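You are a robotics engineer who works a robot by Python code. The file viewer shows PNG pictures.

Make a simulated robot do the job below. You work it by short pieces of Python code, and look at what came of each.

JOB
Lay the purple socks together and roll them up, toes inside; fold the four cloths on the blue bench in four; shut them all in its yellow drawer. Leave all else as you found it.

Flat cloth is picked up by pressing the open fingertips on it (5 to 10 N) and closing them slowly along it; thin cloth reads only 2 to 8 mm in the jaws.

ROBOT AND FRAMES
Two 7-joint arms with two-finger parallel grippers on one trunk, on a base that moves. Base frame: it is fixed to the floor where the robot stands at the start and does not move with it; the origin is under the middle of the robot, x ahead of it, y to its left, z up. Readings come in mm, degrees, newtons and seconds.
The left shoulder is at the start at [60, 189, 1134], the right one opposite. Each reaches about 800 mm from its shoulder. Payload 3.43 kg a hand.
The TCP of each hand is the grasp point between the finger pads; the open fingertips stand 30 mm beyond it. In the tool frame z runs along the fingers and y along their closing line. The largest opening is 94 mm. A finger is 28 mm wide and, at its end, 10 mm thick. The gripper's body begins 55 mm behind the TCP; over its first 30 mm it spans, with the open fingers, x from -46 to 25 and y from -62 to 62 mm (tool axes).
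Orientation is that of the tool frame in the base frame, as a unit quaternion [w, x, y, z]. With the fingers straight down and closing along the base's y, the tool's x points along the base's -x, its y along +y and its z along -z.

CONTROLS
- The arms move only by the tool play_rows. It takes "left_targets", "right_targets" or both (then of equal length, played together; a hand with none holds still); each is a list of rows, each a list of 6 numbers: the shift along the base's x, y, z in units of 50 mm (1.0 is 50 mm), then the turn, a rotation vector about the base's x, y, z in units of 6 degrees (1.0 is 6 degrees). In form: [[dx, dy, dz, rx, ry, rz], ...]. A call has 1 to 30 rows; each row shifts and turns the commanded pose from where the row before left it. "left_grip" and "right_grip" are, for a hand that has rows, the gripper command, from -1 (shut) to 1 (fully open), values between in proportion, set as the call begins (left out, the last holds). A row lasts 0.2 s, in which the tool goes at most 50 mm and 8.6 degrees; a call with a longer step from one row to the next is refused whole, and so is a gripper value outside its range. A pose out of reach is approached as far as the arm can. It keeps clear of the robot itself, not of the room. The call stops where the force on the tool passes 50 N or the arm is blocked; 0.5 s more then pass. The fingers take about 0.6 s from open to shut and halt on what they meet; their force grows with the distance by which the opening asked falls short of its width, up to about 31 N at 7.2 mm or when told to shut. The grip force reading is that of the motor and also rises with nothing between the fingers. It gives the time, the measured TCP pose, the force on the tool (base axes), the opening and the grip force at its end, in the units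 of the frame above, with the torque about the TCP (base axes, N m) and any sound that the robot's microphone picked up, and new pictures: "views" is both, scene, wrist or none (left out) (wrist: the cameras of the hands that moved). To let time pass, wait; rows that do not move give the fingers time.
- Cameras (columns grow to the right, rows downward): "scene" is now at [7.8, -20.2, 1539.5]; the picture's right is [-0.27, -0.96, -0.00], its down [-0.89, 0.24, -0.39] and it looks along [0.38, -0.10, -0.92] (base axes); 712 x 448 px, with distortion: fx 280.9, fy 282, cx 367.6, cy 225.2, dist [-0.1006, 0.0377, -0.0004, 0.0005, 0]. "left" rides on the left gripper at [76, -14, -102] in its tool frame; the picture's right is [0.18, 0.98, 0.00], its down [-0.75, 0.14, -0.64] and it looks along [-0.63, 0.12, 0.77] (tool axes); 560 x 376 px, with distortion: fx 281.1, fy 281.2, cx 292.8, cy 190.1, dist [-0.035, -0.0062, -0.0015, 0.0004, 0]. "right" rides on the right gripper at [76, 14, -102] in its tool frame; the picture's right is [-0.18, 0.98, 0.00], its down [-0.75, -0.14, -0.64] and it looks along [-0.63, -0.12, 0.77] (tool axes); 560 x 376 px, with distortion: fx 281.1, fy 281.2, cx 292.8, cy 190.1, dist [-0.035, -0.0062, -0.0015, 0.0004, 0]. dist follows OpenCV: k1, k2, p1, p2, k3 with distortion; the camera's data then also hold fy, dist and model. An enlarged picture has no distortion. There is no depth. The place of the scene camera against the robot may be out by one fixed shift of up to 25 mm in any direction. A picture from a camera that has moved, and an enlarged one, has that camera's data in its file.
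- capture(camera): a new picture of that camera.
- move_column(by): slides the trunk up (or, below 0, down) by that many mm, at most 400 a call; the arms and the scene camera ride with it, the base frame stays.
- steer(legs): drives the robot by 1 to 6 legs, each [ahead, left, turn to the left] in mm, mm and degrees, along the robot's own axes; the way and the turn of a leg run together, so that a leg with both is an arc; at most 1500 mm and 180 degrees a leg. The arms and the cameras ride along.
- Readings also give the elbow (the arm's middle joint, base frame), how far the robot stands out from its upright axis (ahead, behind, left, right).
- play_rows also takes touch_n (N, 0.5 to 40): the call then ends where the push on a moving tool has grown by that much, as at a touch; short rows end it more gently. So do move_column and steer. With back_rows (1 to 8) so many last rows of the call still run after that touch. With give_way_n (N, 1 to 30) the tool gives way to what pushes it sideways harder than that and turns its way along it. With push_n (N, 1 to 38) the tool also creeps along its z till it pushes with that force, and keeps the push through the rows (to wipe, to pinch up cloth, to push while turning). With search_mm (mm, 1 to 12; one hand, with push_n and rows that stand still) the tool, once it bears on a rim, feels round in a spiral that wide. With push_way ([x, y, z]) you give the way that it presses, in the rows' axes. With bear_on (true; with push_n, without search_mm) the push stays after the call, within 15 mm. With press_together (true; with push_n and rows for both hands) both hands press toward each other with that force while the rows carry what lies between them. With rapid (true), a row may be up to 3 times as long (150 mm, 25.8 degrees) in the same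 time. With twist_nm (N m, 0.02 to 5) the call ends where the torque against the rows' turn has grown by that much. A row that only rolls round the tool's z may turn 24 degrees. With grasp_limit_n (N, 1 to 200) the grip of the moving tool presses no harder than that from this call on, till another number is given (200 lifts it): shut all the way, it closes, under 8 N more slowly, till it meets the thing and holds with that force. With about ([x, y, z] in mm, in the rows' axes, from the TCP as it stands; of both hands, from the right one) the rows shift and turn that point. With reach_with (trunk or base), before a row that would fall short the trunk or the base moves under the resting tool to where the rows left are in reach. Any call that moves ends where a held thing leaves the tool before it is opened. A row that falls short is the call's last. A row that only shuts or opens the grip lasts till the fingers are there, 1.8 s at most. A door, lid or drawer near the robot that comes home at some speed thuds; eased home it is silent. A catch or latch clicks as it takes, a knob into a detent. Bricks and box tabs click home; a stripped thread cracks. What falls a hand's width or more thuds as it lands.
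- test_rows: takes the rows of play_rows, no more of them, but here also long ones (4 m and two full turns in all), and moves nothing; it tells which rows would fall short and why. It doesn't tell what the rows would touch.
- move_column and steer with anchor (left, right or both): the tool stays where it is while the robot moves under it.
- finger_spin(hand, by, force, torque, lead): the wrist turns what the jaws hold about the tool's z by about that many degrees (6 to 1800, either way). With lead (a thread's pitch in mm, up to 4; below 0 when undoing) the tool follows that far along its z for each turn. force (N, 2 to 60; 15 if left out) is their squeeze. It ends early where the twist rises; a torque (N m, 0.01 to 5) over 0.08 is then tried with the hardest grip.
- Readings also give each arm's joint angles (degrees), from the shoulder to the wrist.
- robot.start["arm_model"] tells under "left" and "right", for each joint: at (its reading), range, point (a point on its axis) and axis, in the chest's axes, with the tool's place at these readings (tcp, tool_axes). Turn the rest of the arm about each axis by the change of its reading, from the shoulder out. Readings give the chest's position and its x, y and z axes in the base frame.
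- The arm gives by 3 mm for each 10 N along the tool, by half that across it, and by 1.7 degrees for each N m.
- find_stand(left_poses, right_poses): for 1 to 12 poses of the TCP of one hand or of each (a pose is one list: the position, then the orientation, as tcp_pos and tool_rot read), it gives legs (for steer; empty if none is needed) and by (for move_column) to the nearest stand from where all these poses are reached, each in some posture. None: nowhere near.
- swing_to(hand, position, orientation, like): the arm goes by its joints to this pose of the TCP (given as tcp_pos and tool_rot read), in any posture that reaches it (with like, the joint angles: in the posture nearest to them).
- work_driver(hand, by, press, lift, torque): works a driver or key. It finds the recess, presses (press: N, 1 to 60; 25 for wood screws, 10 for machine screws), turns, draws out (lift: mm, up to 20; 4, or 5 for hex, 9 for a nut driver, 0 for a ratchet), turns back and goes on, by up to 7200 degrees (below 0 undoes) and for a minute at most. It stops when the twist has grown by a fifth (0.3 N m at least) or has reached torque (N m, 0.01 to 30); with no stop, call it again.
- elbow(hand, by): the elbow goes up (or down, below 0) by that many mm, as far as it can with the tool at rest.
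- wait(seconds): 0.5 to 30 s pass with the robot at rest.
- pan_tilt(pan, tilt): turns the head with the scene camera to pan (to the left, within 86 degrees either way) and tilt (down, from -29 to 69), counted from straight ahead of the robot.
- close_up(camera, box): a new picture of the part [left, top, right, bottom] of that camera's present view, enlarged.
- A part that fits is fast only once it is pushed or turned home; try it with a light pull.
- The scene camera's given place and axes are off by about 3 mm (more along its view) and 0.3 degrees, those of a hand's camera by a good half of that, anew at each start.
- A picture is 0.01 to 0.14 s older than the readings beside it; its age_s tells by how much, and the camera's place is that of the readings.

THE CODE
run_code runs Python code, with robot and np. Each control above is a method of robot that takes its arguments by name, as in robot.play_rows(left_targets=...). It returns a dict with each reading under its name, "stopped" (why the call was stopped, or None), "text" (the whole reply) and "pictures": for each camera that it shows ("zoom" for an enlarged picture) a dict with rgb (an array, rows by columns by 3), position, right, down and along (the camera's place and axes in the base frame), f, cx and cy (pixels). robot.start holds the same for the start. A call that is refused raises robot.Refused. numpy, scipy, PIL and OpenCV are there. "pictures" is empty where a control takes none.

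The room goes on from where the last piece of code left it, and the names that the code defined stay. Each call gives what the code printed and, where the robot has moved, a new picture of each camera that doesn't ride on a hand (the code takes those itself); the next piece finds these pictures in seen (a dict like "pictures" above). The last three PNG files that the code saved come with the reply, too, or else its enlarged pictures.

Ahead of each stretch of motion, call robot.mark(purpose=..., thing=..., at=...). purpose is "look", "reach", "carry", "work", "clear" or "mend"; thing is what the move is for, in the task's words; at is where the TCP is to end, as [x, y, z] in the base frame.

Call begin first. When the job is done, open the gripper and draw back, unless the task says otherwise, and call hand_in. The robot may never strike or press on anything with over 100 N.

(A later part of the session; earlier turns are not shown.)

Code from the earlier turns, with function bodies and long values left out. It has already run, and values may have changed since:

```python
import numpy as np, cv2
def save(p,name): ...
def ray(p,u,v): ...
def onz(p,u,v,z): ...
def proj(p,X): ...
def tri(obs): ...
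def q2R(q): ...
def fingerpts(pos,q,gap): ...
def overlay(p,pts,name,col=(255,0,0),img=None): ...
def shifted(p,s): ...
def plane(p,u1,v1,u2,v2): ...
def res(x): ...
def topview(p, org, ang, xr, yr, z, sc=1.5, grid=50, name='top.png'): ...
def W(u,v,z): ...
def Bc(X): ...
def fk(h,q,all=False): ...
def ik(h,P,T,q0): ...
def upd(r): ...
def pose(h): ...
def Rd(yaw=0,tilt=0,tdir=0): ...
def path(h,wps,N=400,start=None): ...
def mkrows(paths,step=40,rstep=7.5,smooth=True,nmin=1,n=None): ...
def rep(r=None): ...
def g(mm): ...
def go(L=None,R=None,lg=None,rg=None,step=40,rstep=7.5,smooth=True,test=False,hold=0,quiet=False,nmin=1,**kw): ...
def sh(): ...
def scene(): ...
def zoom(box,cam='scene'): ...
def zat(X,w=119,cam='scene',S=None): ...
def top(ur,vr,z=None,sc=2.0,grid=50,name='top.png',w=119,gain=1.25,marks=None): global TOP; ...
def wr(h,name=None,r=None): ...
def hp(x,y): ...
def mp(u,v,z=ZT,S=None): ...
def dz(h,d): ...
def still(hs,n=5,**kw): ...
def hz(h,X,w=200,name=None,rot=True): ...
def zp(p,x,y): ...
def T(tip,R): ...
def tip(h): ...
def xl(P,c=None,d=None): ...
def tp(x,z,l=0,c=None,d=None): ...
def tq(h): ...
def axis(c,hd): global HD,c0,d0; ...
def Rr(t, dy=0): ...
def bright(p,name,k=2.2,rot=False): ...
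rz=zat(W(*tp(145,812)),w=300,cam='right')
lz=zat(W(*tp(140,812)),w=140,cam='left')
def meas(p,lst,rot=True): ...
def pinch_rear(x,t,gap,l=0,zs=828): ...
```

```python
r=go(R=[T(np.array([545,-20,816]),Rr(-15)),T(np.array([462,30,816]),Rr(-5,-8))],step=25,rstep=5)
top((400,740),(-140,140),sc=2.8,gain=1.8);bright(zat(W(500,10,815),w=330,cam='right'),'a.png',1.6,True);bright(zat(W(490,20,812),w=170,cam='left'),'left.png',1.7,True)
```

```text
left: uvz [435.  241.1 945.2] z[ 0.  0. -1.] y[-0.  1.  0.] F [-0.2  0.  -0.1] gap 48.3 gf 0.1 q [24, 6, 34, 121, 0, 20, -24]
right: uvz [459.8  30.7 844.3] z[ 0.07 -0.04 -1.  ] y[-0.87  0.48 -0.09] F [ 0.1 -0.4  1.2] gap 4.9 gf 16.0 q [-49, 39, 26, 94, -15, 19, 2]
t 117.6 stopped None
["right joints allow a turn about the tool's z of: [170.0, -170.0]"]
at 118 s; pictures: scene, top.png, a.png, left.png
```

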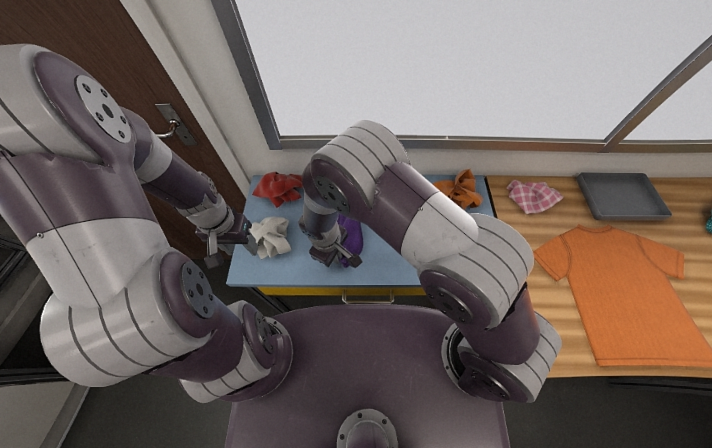

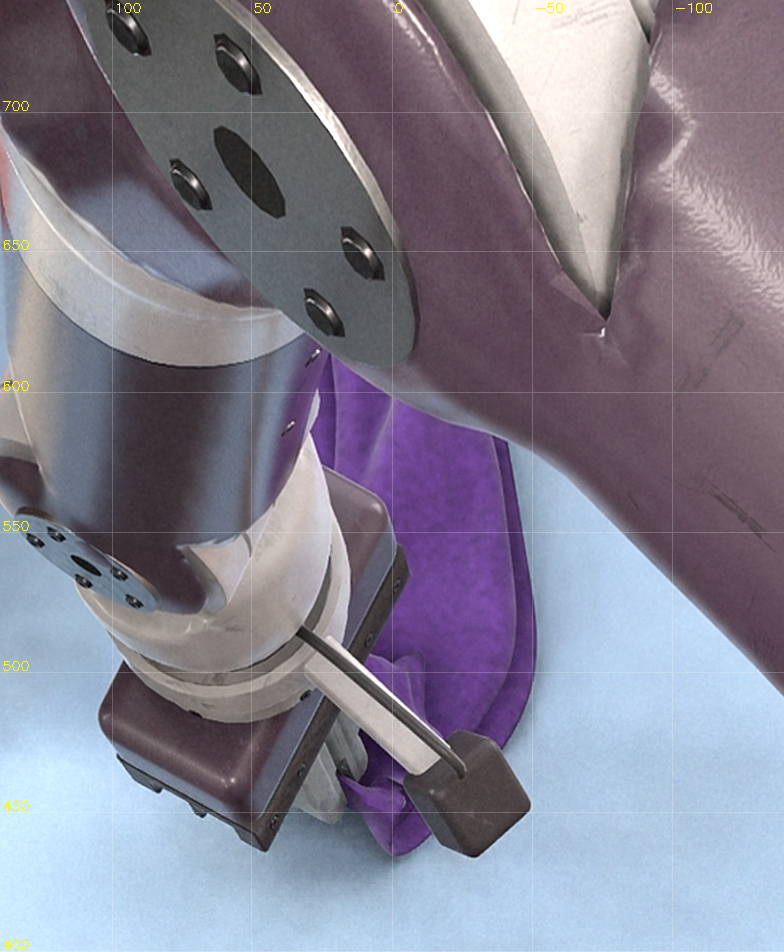

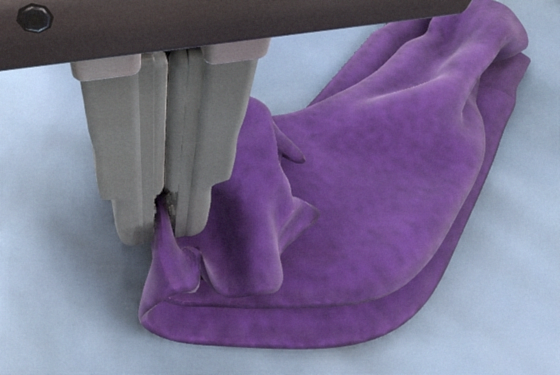

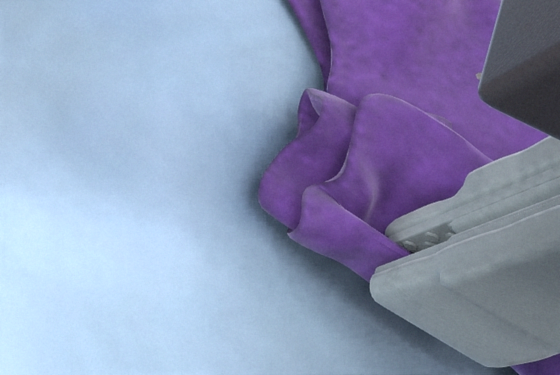

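```python
def Rh(hd,t): return Rd(hd+90,t,hd+180)
wp=[T(np.array([469,26,830]),Rh(-27,2)),T(np.array([495,13,849]),Rh(-17,14)),T(np.array([524,1,849]),Rh(-6,24))]
wp2=[T(np.array([545,-5,838]),Rh(2,24)),T(np.array([560,-7,828]),Rh(7,21))]
go(R=wp+wp2,test=True)
r=go(R=wp,step=14,rstep=6)
bright(zat(W(520,0,820),w=300,cam='right'),'a.png',1.6,True);bright(zat(W(510,10,820),w=170,cam='left'),'left.png',1.7,True);bright(zat(W(510,0,815),w=70),'z.png',2)
```

```text
7 right hand would fall short: row 5, 6 (row 5: joint 6 at its end (1 is at the shoulder); short by 5.0 mm and 2.0 degrees; no clear posture reaches the last pose from here; it does with the base 100.0 mm ahead and 0.0 to the left; it does with the tool turned by [-4.0, -15.0, 0.0] degrees about the base axes; with reach_with the robot looks for a place from which the rows are in reach)
left: uvz [434.9 241.2 945.2] z[ 0.  0. -1.] y[-0.  1.  0.] F [-0.1  0.2 -0.1] gap 48.3 gf 0.1 q [25, 6, 34, 121, 0, 19, -24]
right: uvz [530.1   1.9 876.7] z[-0.37  0.05 -0.93] y[-0.92  0.13  0.37] F [-0.1 -0.4  0.2] gap 4.8 gf 15.1 q [-30, 54, 12, 77, 16, 56, -63]
t 119.4 stopped None
['right hand out of reach, approached as far as the arm can: row 7 (row 7: joint 6 at its end (1 is at the shoulder); short by 6.0 mm and 2.0 degrees)', "right joints allow a turn about the tool's z of: [230.0, -100.0]"]
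at 120 s; pictures: scene, a.png, left.png, z.png
```

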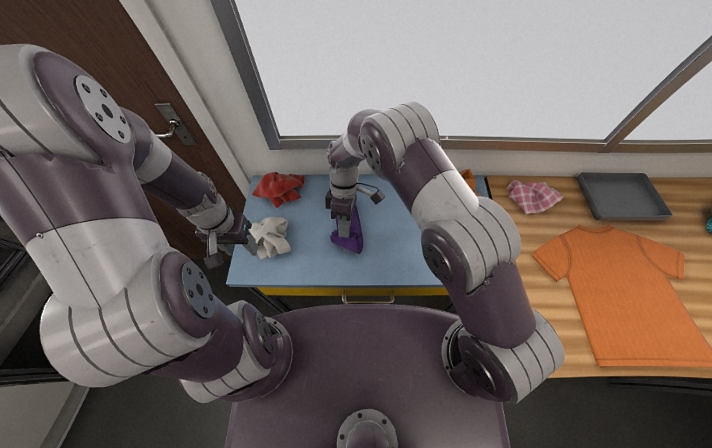

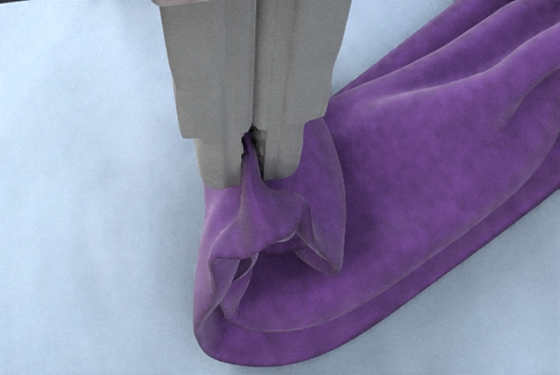

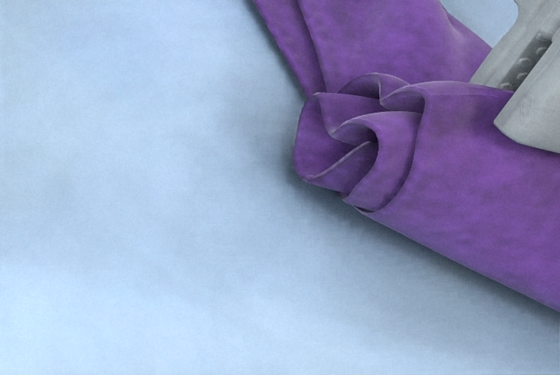

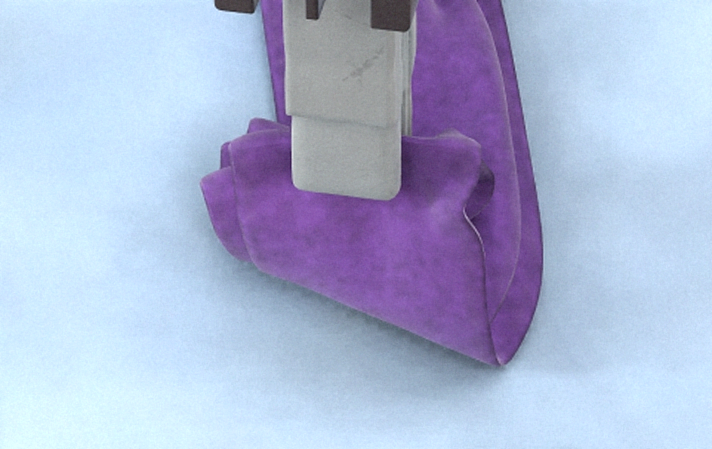

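```python
r=go(R=[T(np.array([532,-1,838]),Rh(0,20)),T(np.array([550,-4,831]),Rh(5,18)),T(np.array([568,-5,827]),Rh(8,16))],step=10,rstep=5)
bright(zat(W(550,0,818),w=300,cam='right'),'a.png',1.6,True);bright(zat(W(545,10,818),w=170,cam='left'),'left.png',1.7,True);bright(zat(W(540,0,815),w=70),'z.png',2)
```

```text
left: uvz [435.4 241.2 945.1] z[ 0.  0. -1.] y[-0.  1.  0.] F [-0.1 -0.  -0.2] gap 48.3 gf 0.0 q [25, 6, 34, 121, 0, 19, -24]
right: uvz [549.5  -3.6 861.2] z[-0.33 -0.01 -0.94] y[-0.94 -0.05  0.33] F [ 0.3 -0.6  0.1] gap 4.8 gf 14.8 q [-30, 61, 6, 75, 11, 56, -70]
t 120.9 stopped None
['right hand out of reach, approached as far as the arm can: row 4 (row 4: joint 6 at its end (1 is at the shoulder); short by 10.0 mm and 3.0 degrees)', "right joints allow a turn about the tool's z of: [240.0, -100.0]"]
at 121 s; pictures: scene, a.png, left.png, z.png
```

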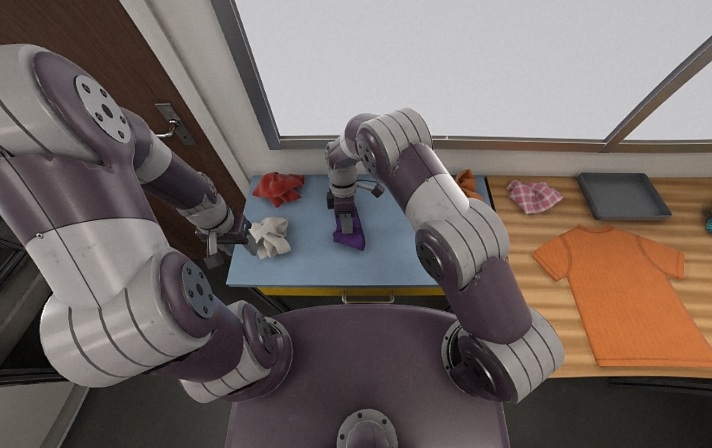

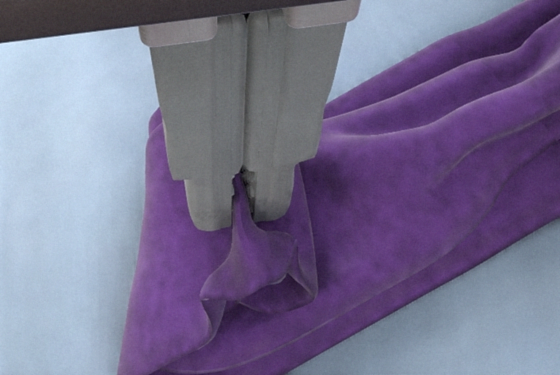

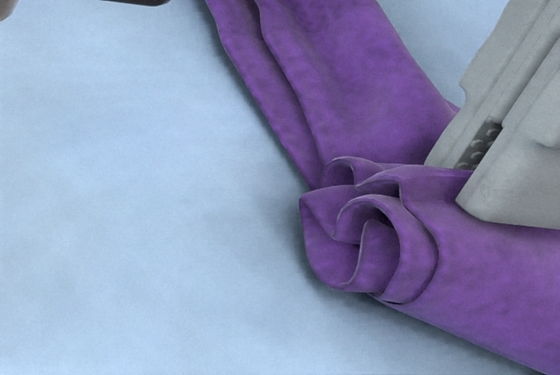

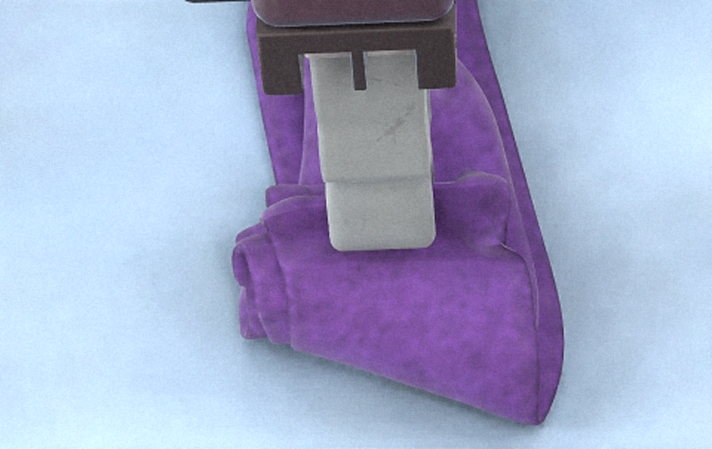

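```python
print(tip('right'))
wp=[T(np.array([558,-4,831]),Rh(7,14)),T(np.array([582,-3,827]),Rh(10,10))]
go(R=wp,test=True)
r=go(R=wp,step=10,rstep=5)
bright(zat(W(560,0,818),w=300,cam='right'),'a.png',1.6,True);bright(zat(W(555,10,818),w=170,cam='left'),'left.png',1.7,True);bright(zat(W(550,0,815),w=70),'z.png',2)
```

```text
[539.58825524  -3.98541133 832.90241064]
2 every row is in reach
left: uvz [435.1 241.2 945.1] z[ 0.  0. -1.] y[-0.  1.  0.] F [-0.2  0.2 -0.2] gap 48.3 gf 0.1 q [25, 6, 34, 121, 0, 19, -24]
right: uvz [586.8  -1.7 856.8] z[-0.17 -0.03 -0.99] y[-0.97 -0.17  0.17] F [-0.  -0.2  0.7] gap 4.6 gf 14.0 q [-30, 61, 6, 73, 4, 50, -73]
t 122.2 stopped None
["right joints allow a turn about the tool's z of: [240.0, -90.0]"]
at 122 s; pictures: scene, a.png, left.png, z.png
```

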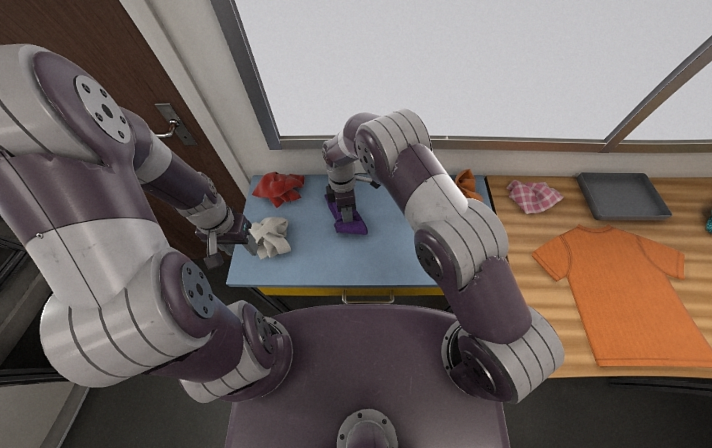

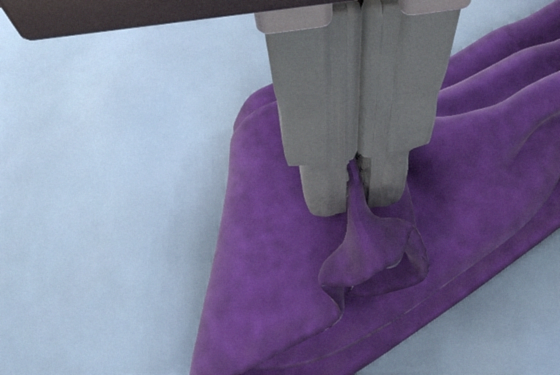

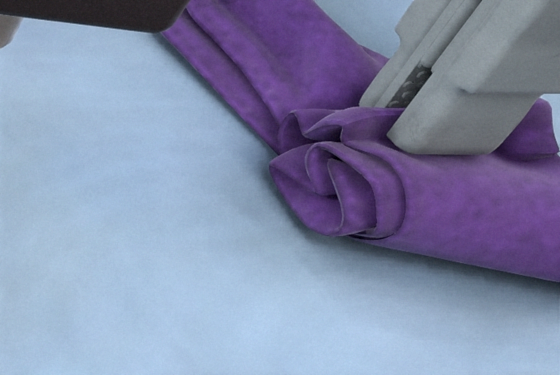

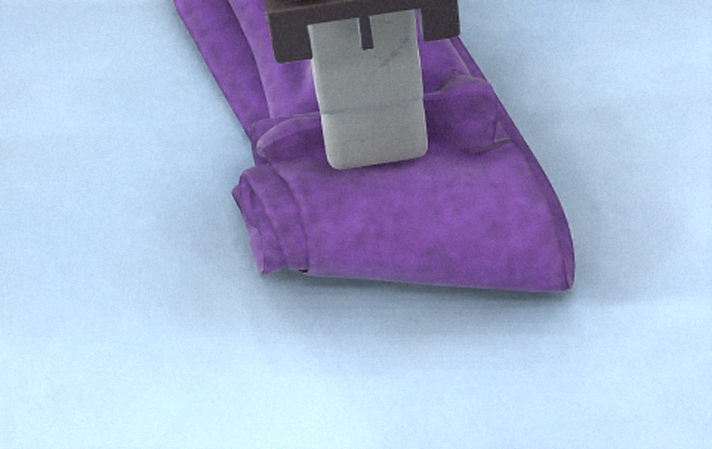

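```python
wp=[T(np.array([548,-10,826]),Rh(2,10)),T(np.array([508,0,826]),Rh(-28,10)),T(np.array([482,30,826]),Rh(-62,10)),T(np.array([474,62,826]),Rh(-95,10))]
go(R=wp+[T(np.array([474,20,835]),Rh(-90,48))],test=True)
r=go(R=wp,step=20,rstep=7)
bright(zat(W(480,40,818),w=330,cam='right'),'a.png',1.6,True);top((390,640),(-140,160),sc=2.8,gain=1.8);
```

```text
20 every row is in reach
left: uvz [435.2 241.5 945. ] z[ 0.  0. -1.] y[-0.  1.  0.] F [-0.3  0.1  0. ] gap 48.3 gf 0.0 q [24, 6, 34, 121, 0, 20, -24]
right: uvz [473.7  56.7 856. ] z[ 0.02  0.17 -0.98] y[0.08 0.98 0.17] F [-0.4  0.2  0.8] gap 4.2 gf 13.1 q [-44, 45, 13, 103, 30, 13, 20]
t 125.8 stopped None
["right joints allow a turn about the tool's z of: [150.0, -200.0]"]
at 126 s; pictures: scene, a.png, top.png
```

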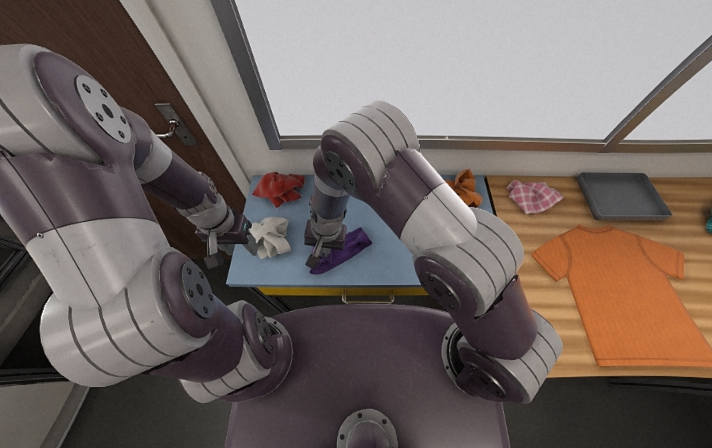

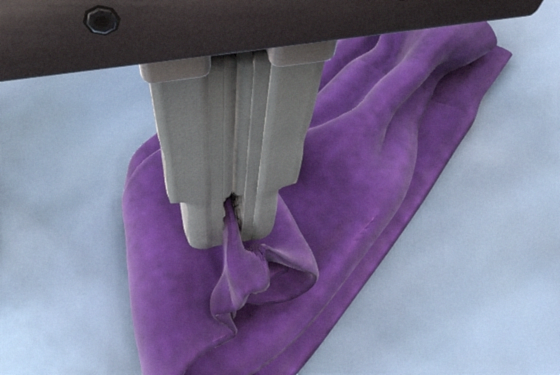

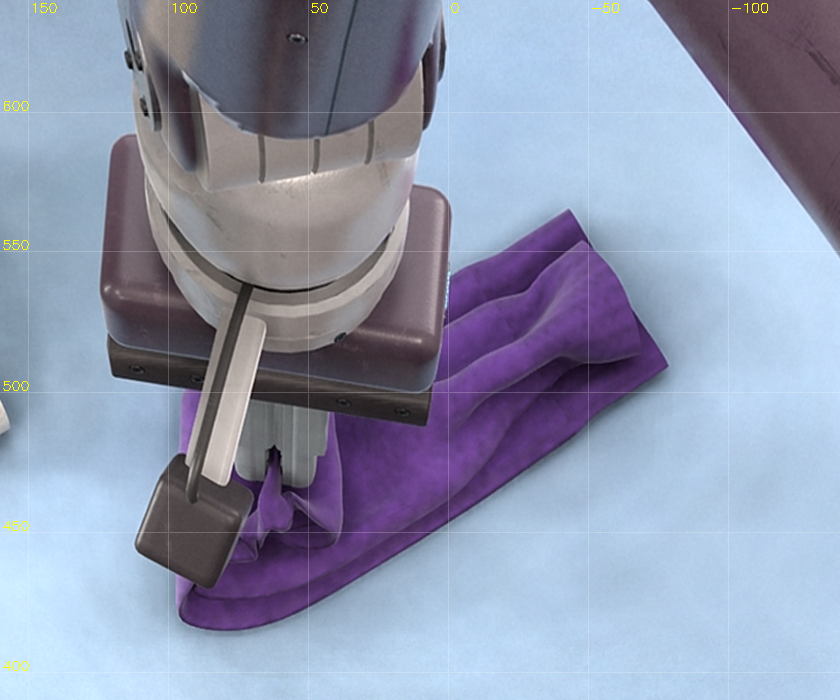

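```python
wp=[T(np.array([468,70,842]),Rh(-80,25)),T(np.array([468,64,848]),Rh(-64,44))]
r=go(R=wp,step=14,rstep=6)
bright(zat(W(475,55,822),w=300,cam='right'),'a.png',1.6,True);top((390,640),(-140,160),sc=2.8,gain=1.8);bright(zat(W(480,70,818),w=200,cam='left'),'left.png',1.7,True)
```

```text
left: uvz [435.4 241.  945.1] z[ 0.  0. -1.] y[-0.  1.  0.] F [-0.2 -0.2 -0.2] gap 48.3 gf 0.2 q [25, 6, 34, 121, 0, 19, -24]
right: uvz [477.1  44.  869.1] z[-0.31  0.62 -0.72] y[-0.31  0.65  0.69] F [-0.7 -0.7  0.1] gap 4.0 gf 13.1 q [-25, 36, 45, 78, 68, 48, -60]
t 128.1 stopped None
["right joints allow a turn about the tool's z of: [240.0, -130.0]"]
at 128 s; pictures: scene, a.png, top.png, left.png
```

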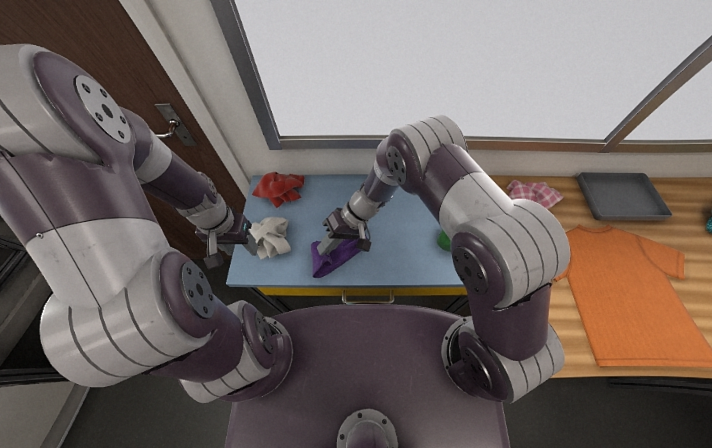

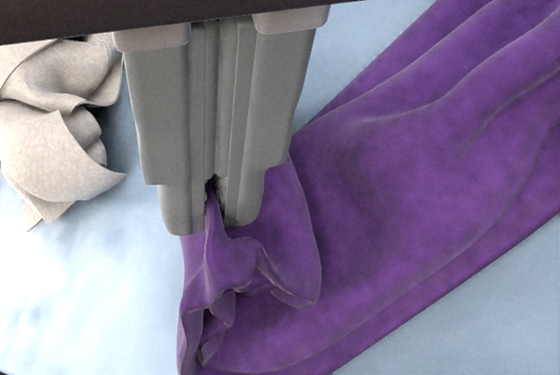

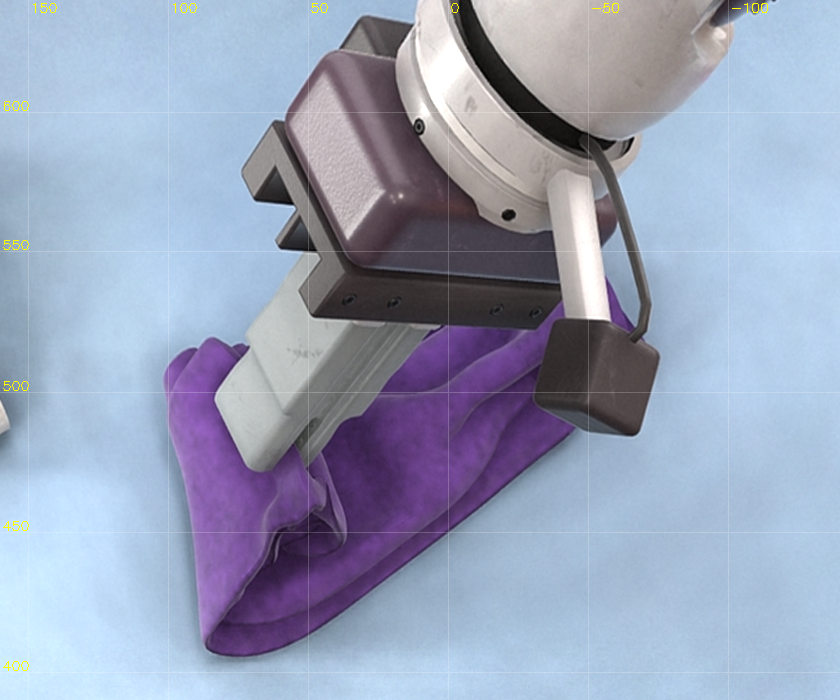

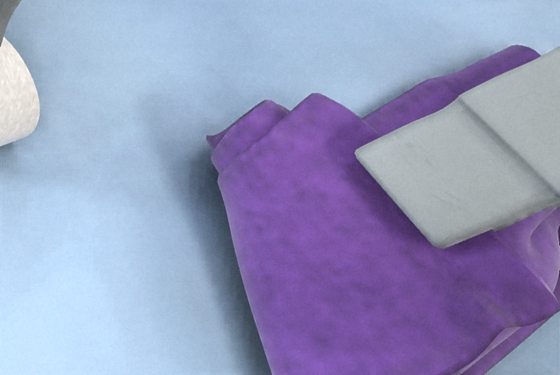

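```python
wp=[T(np.array([468,60,836]),Rh(-62,48)),T(np.array([478,42,829]),Rh(-59,47)),T(np.array([490,24,826]),Rh(-56,44))]
go(R=wp,test=True)
r=go(R=wp,step=9,rstep=6)
bright(zat(W(485,35,818),w=300,cam='right'),'a.png',1.6,True);top((390,640),(-140,160),sc=2.8,gain=1.8);bright(zat(W(490,45,818),w=200,cam='left'),'left.png',1.7,True)
```

```text
2 every row is in reach
left: uvz [435.2 240.9 945.2] z[ 0.  0. -1.] y[-0.  1.  0.] F [-0.3 -0.2 -0.1] gap 48.3 gf 0.1 q [25, 6, 34, 121, 0, 19, -24]
right: uvz [501.5   7.1 847.5] z[-0.39  0.58 -0.71] y[-0.4   0.59  0.7 ] F [-1.  -0.4 -0.1] gap 4.0 gf 12.5 q [-19, 44, 41, 70, 56, 54, -61]
t 129.8 stopped None
["right joints allow a turn about the tool's z of: [240.0, -110.0]"]
at 130 s; pictures: scene, a.png, top.png, left.png
```

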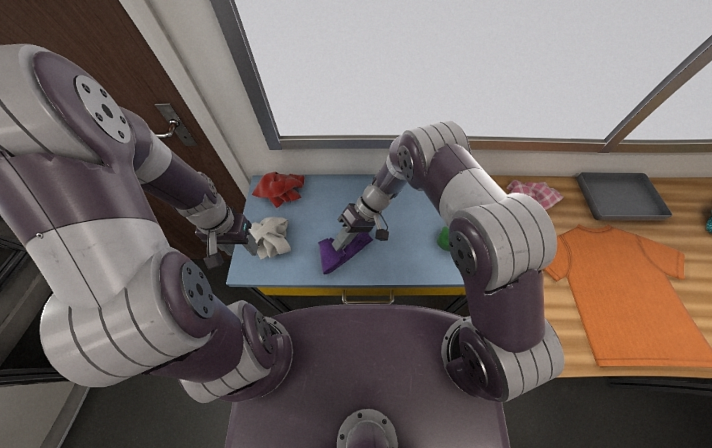

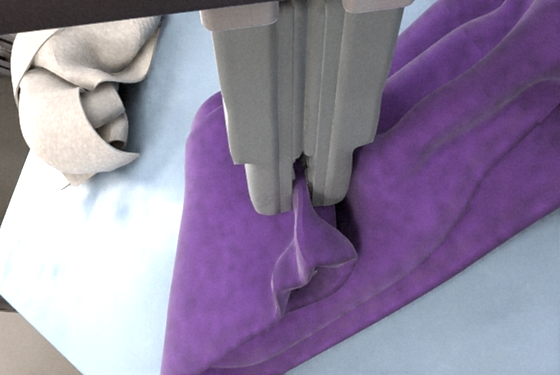

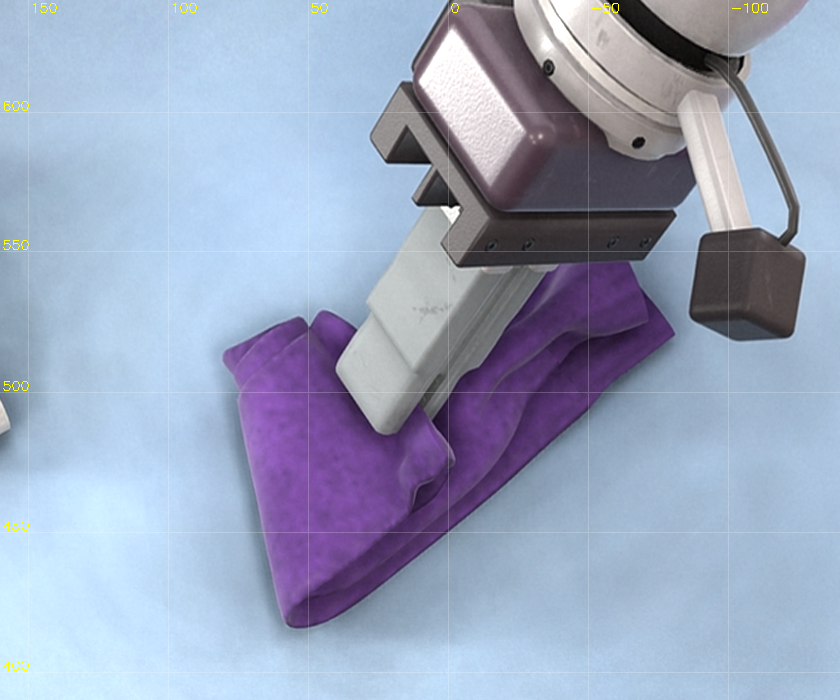

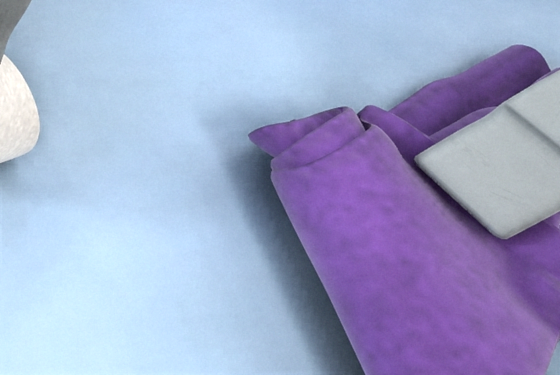

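```python
r=go(R=[T(np.array([492,21,827]),Rh(-56,44))],rg=18,hold=3,quiet=True)
r=go(R=[T(np.array([502,6,846]),Rh(-56,40)),T(np.array([488,25,868]),Rh(-58,18)),T(np.array([466,52,866]),Rh(-60,-8))],step=22)
rz=zat(W(475,45,815),w=320,cam='right');bright(rz,'a.png',1.6,True);top((390,640),(-140,160),sc=2.8,gain=1.8);lz=zat(W(480,55,815),w=200,cam='left');bright(lz,'left.png',1.7,True)
```

```text
left: uvz [434.9 241.5 945.1] z[ 0.  0. -1.] y[-0.  1.  0.] F [-0.3 -0.1  0. ] gap 48.3 gf 0.1 q [24, 6, 34, 121, 0, 20, -24]
right: uvz [463.5  55.8 895.5] z[ 0.08 -0.12 -0.99] y[-0.49  0.86 -0.14] F [ 0.3  0.  -0.8] gap 18.1 gf 0.1 q [-52, 34, 29, 86, -14, 35, 33]
t 132.6 stopped None
["right joints allow a turn about the tool's z of: [140.0, -200.0]"]
at 133 s; pictures: scene, a.png, top.png, left.png
```

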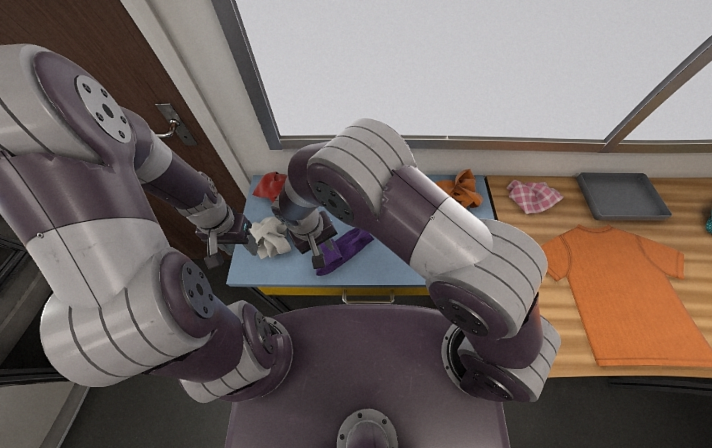

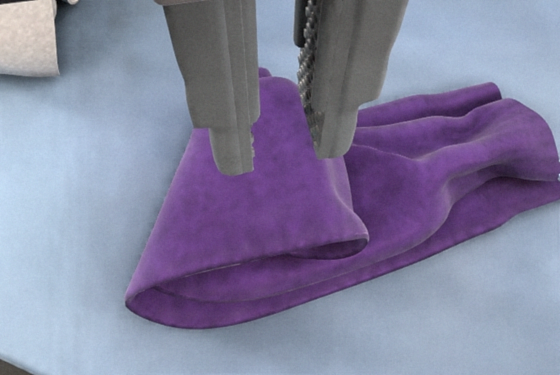

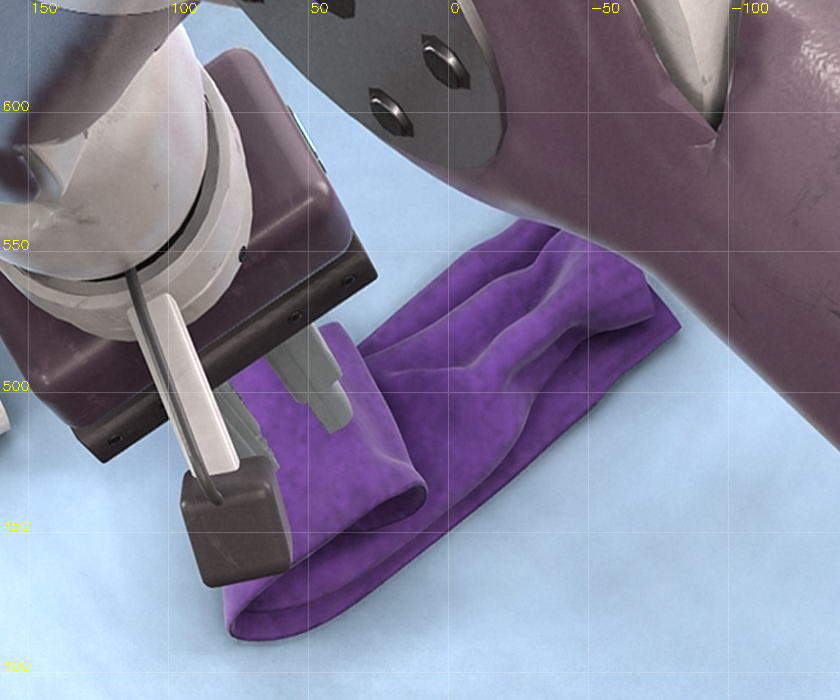

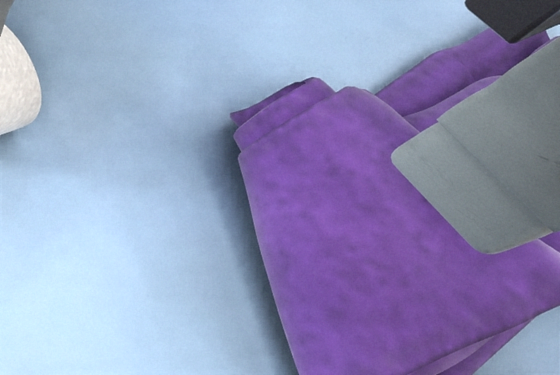

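```python
axis((458,82),-75)
meas(rz,[('apex near',(127,302),809),('apex far',(193,130),818),('front near',(368,238),818),('front far',(295,85),822),('cuff far',(497,88),803),('up apex near',(160,290),810)])
meas(lz,[('lo apex far',(238,155),812),('core rear far',(231,115),810),('core front far',(318,80),822),('front far',(355,88),822),('apex',(297,372),812)])
X,e=tri([(rz,*zp(rz,283,78)),(lz,*zp(lz,352,88))]);print(Bc(X),e)
```

```text
apex near [416.  80. 809.] [ -8.8 -41.6]
apex far [481.  86. 818.] [ 1.9 23.7]
front near [465.   6. 818.] [ 75.4 -12.6]
front far [520.  53. 822.] [43.9 52.2]
cuff far [582. -50. 803.] [159.2  85.2]
up apex near [423.  71. 810.] [  1.6 -36.9]
lo apex far [483.  85. 812.] [ 3.3 25.3]
core rear far [500.  83. 810.] [ 9.7 40.5]
core front far [512.  57. 822.] [38.1 46. ]
front far [511.  45. 822.] [49.3 42.1]
apex [419.  84. 812.] [-12.  -37.7]
[503.49557933  58.0184591  838.9       ] [3.2, 3.2]
at 133 s; pictures: none, as the robot has not moved
```

```python
axis((459,85),-78)
robot.mark(purpose='work',thing='purple socks',at=T(tp(15,812,0),Rr(-16))[0].tolist())
pinch_rear(15,-16,46,zs=836)
```

```text
right tool F [ 0.1 -0.6 -4.4] T [-0.14   0.011 -0.003] load at y 31.8
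[462.54080757  69.89642556 813.01518456] [15.5  0.3]
left: uvz [434.8 241.  945.3] z[ 0.  0. -1.] y[-0.  1.  0.] F [-0.4 -0.   0. ] gap 48.3 gf 0.1 q [24, 6, 34, 121, 0, 19, -24]
right: uvz [460.6  77.5 843.3] z[ 0.06 -0.27 -0.96] y[-0.2   0.94 -0.28] F [-0.1 -0.7  5.2] gap 9.9 gf 14.4 q [-56, 49, 26, 72, -16, 46, 56]
t 139.4 stopped None
["right joints allow a turn about the tool's z of: [110.0, -230.0]"]
right tool F [ 0.2 -2.1 -4.8] T [0.106 0.105 0.021] load at y -21.9
[462.42128659  69.32258997 814.4991298 ]
at 139 s; pictures: scene, a.png, b.png
```

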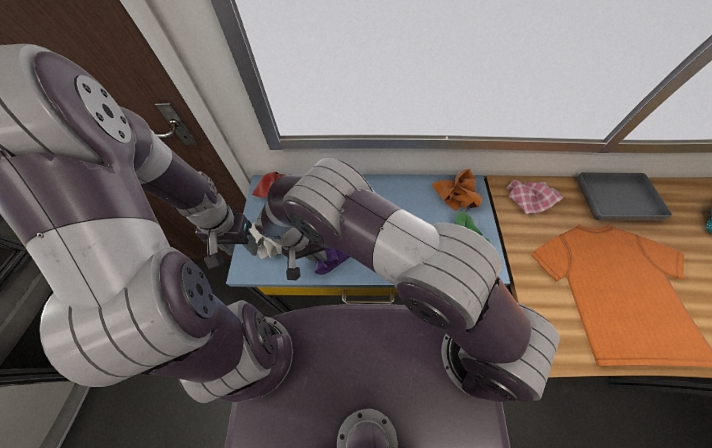

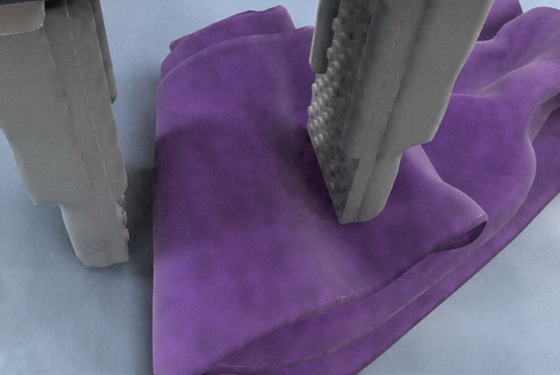

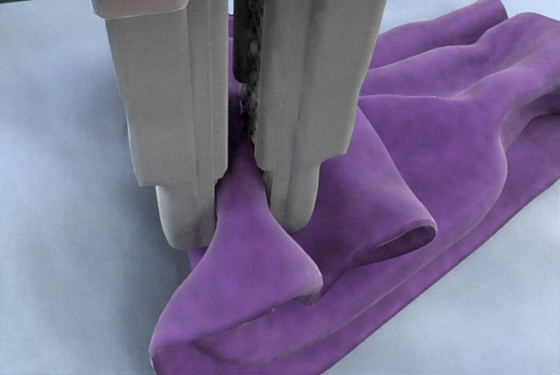

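```python
wp=[T(np.array([463,68,832]),Rh(-76,5)),T(np.array([467,60,850]),Rh(-70,28)),T(np.array([472,52,852]),Rh(-60,48))]
r=go(R=wp,step=14,rstep=6)
bright(zat(W(480,40,825),w=320,cam='right'),'a.png',1.6,True);top((390,640),(-140,160),sc=2.8,gain=1.8);bright(zat(W(480,55,822),w=200,cam='left'),'left.png',1.7,True)
```

```text
left: uvz [435.7 240.9 944.9] z[ 0.  0. -1.] y[-0.  1.  0.] F [-0.5 -0.2  0. ] gap 48.3 gf 0.0 q [25, 5, 36, 119, 0, 20, -24]
right: uvz [483.6  33.1 870.9] z[-0.37  0.65 -0.67] y[-0.34  0.58  0.75] F [-1.1 -1.1 -0.6] gap 8.4 gf 16.2 q [-22, 38, 46, 72, 64, 55, -62]
t 142.3 stopped None
["right joints allow a turn about the tool's z of: [240.0, -110.0]"]
at 143 s; pictures: scene, a.png, top.png, left.png
```

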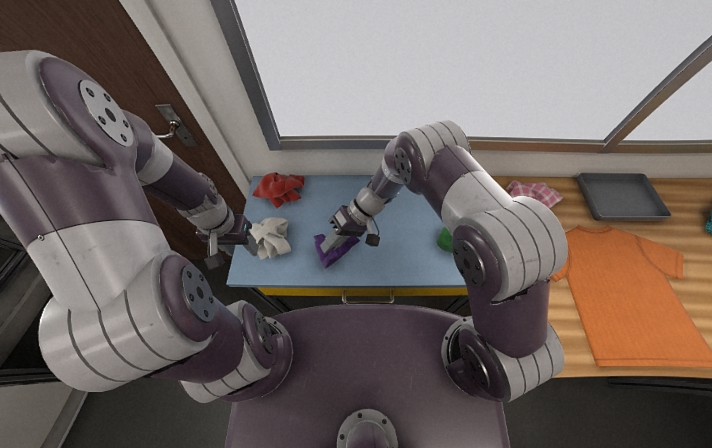

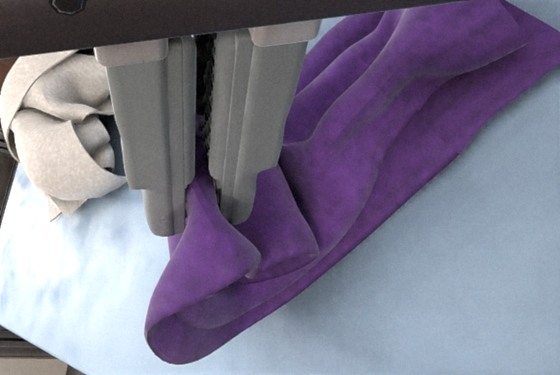

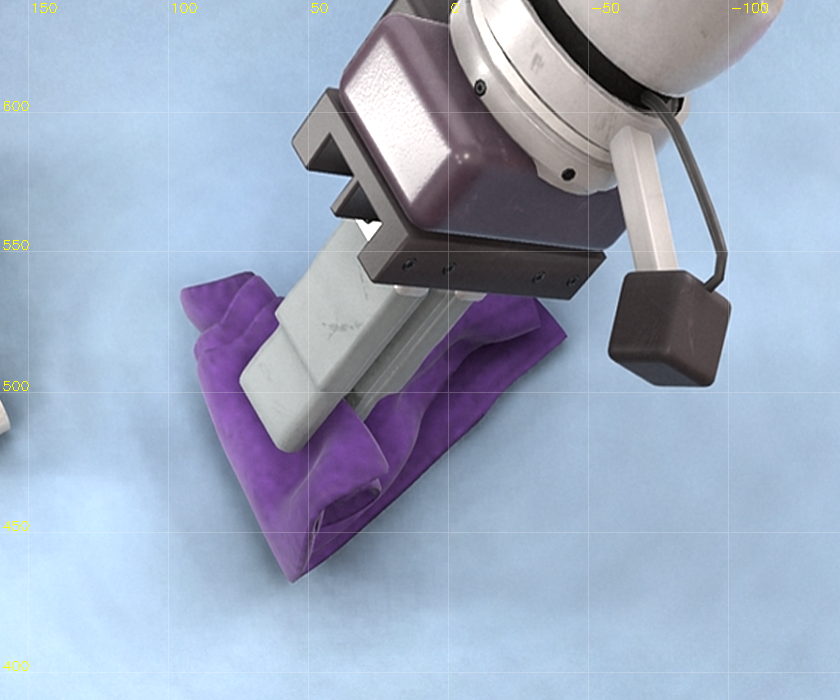

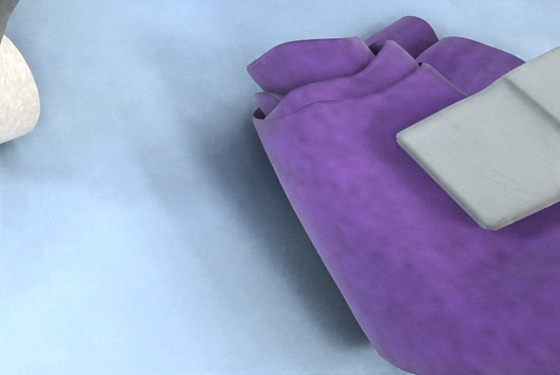

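```python
wp=[T(np.array([472,51,840]),Rh(-58,48)),T(np.array([484,36,832]),Rh(-54,44)),T(np.array([499,19,828]),Rh(-50,41))]
r=go(R=wp,step=9,rstep=6)
bright(zat(W(495,25,820),w=320,cam='right'),'a.png',1.6,True);top((390,640),(-140,160),sc=2.8,gain=1.8);bright(zat(W(495,40,820),w=200,cam='left'),'left.png',1.7,True)
```

```text
left: uvz [435.2 240.9 945.2] z[ 0.  0. -1.] y[-0.  1.  0.] F [-0.3 -0.1 -0.1] gap 48.3 gf 0.0 q [25, 4, 38, 118, 0, 20, -24]
right: uvz [511.7   3.6 850.6] z[-0.42  0.5  -0.76] y[-0.48  0.58  0.65] F [-0.8 -0.7  0.8] gap 8.4 gf 17.0 q [-20, 48, 35, 70, 48, 55, -58]
t 144.4 stopped None
["right joints allow a turn about the tool's z of: [230.0, -110.0]"]
at 144 s; pictures: scene, a.png, top.png, left.png
```

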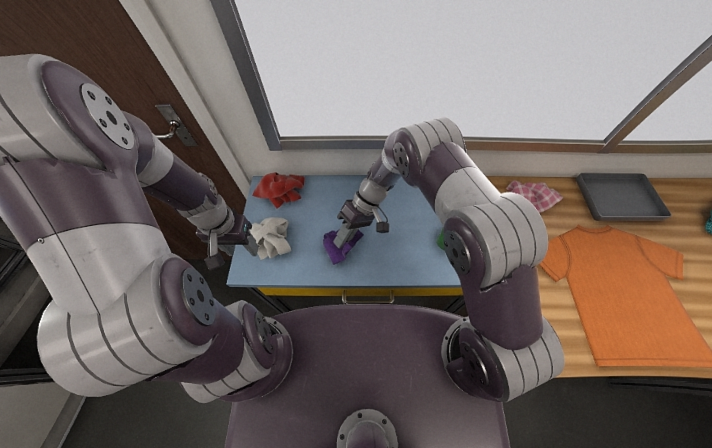

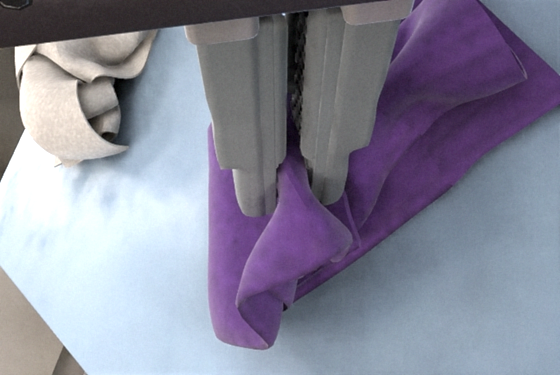

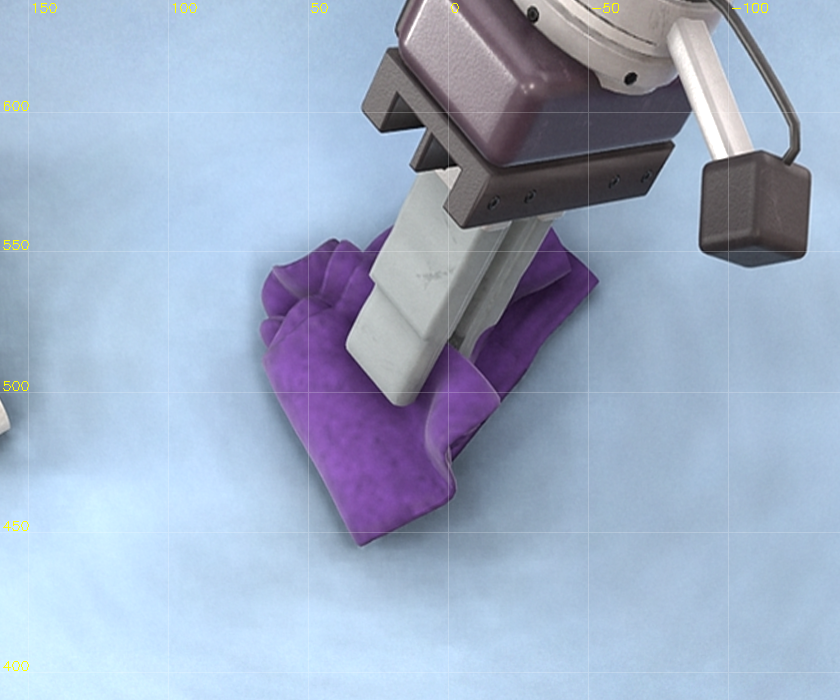

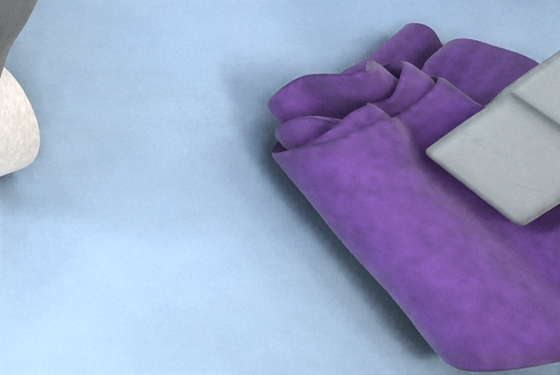

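```python
r=go(R=[T(np.array([508,9,828]),Rh(-48,38))],step=8,quiet=True)
r=go(R=[T(np.array([511,6,830]),Rh(-48,38))],rg=22,hold=3,quiet=True)
bright(zat(W(505,15,820),w=320,cam='right'),'b.png',1.6,True)
r=go(R=[T(np.array([523,-7,850]),Rh(-48,34)),T(np.array([510,8,874]),Rh(-48,14)),T(np.array([490,22,872]),Rh(-48,-6))],step=22)
rz=zat(W(505,15,818),w=320,cam='right');bright(rz,'a.png',1.6,True);lz=zat(W(505,25,818),w=200,cam='left');bright(lz,'left.png',1.7,True)
```

```text
left: uvz [435.  241.2 945.1] z[ 0.  0. -1.] y[-0.  1.  0.] F [-0.3  0.3  0. ] gap 48.3 gf 0.0 q [24, 4, 38, 118, 0, 20, -24]
right: uvz [487.6  25.  901.8] z[ 0.08 -0.08 -0.99] y[-0.67  0.74 -0.11] F [ 0.5 -0.  -0.3] gap 22.4 gf 0.1 q [-46, 30, 32, 87, -12, 32, 14]
t 148.5 stopped None
["right joints allow a turn about the tool's z of: [160.0, -180.0]"]
at 148 s; pictures: scene, b.png, a.png, left.png
```

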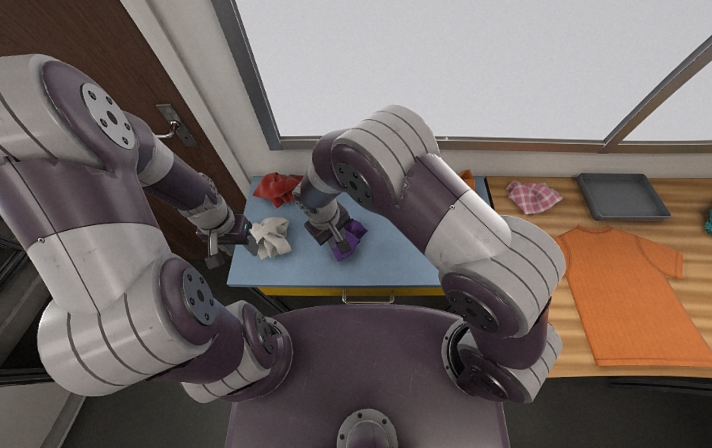

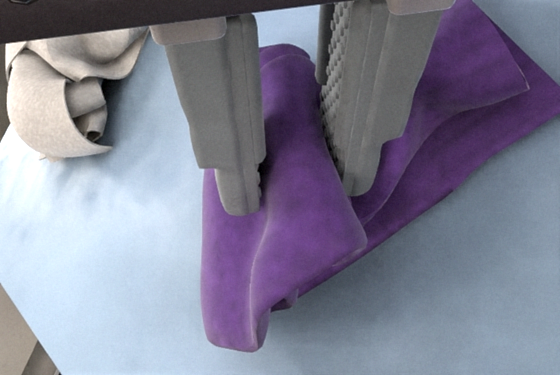

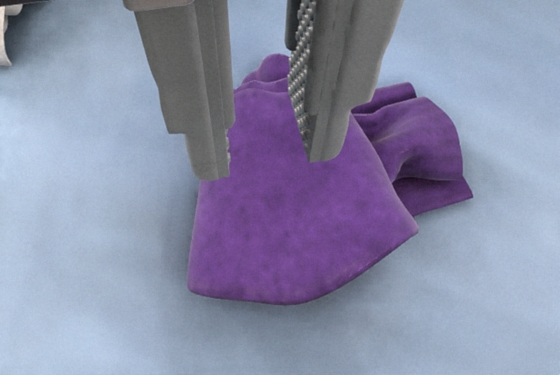

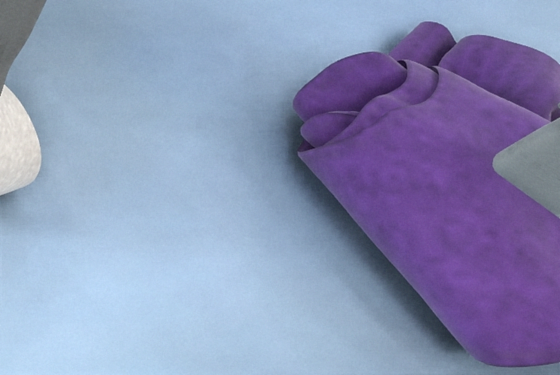

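```python
axis((490,45),-45)
meas(rz,[('apex near',(190,288),818),('apex far',(203,175),818),('near corner',(300,303),824),('front near',(418,232),822),('front far',(350,115),825),('cuff near',(472,196),803),('cuff far',(413,85),803),('core far',(275,55),825)])
meas(lz,[('lo apex far',(298,153),812),('core rear far',(294,102),822),('core front far',(400,62),825),('front far',(440,68),825),('apex near',(475,362),818),('cuff far',(430,22),803)])
top((410,650),(-110,130),sc=3.2,gain=1.8);
for a_,b_ in[((190,288),(478,362))]:
    X,e=tri([(rz,*zp(rz,*a_)),(lz,*zp(lz,*b_))]);print(Bc(X),e)
```

```text
apex near [452.  21. 818.] [ -9.8 -43.5]
apex far [490.  42. 818.] [ 1.9 -1.7]
near corner [468. -14. 824.] [ 26.  -57.7]
front near [516. -42. 822.] [ 80.1 -43. ]
front far [549.   3. 825.] [71.5 11.7]
cuff near [558. -62. 803.] [123.9 -27.7]
cuff far [605. -17. 803.] [125.1  37. ]
core far [559.  48. 825.] [46.6 51.6]
lo apex far [512.  59. 812.] [ 5.5 25.6]
core rear far [527.  62. 822.] [14.2 38.1]
core front far [551.  20. 825.] [60.4 25.4]
front far [551.   7. 825.] [70.  15.6]
apex near [446.  32. 818.] [-21.7 -40.4]
cuff far [595. -21. 803.] [120.6  27.6]
[452.34472806  22.22739298 807.9       ] [2.1, 2.1]
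at 148 s; pictures: top.png
```

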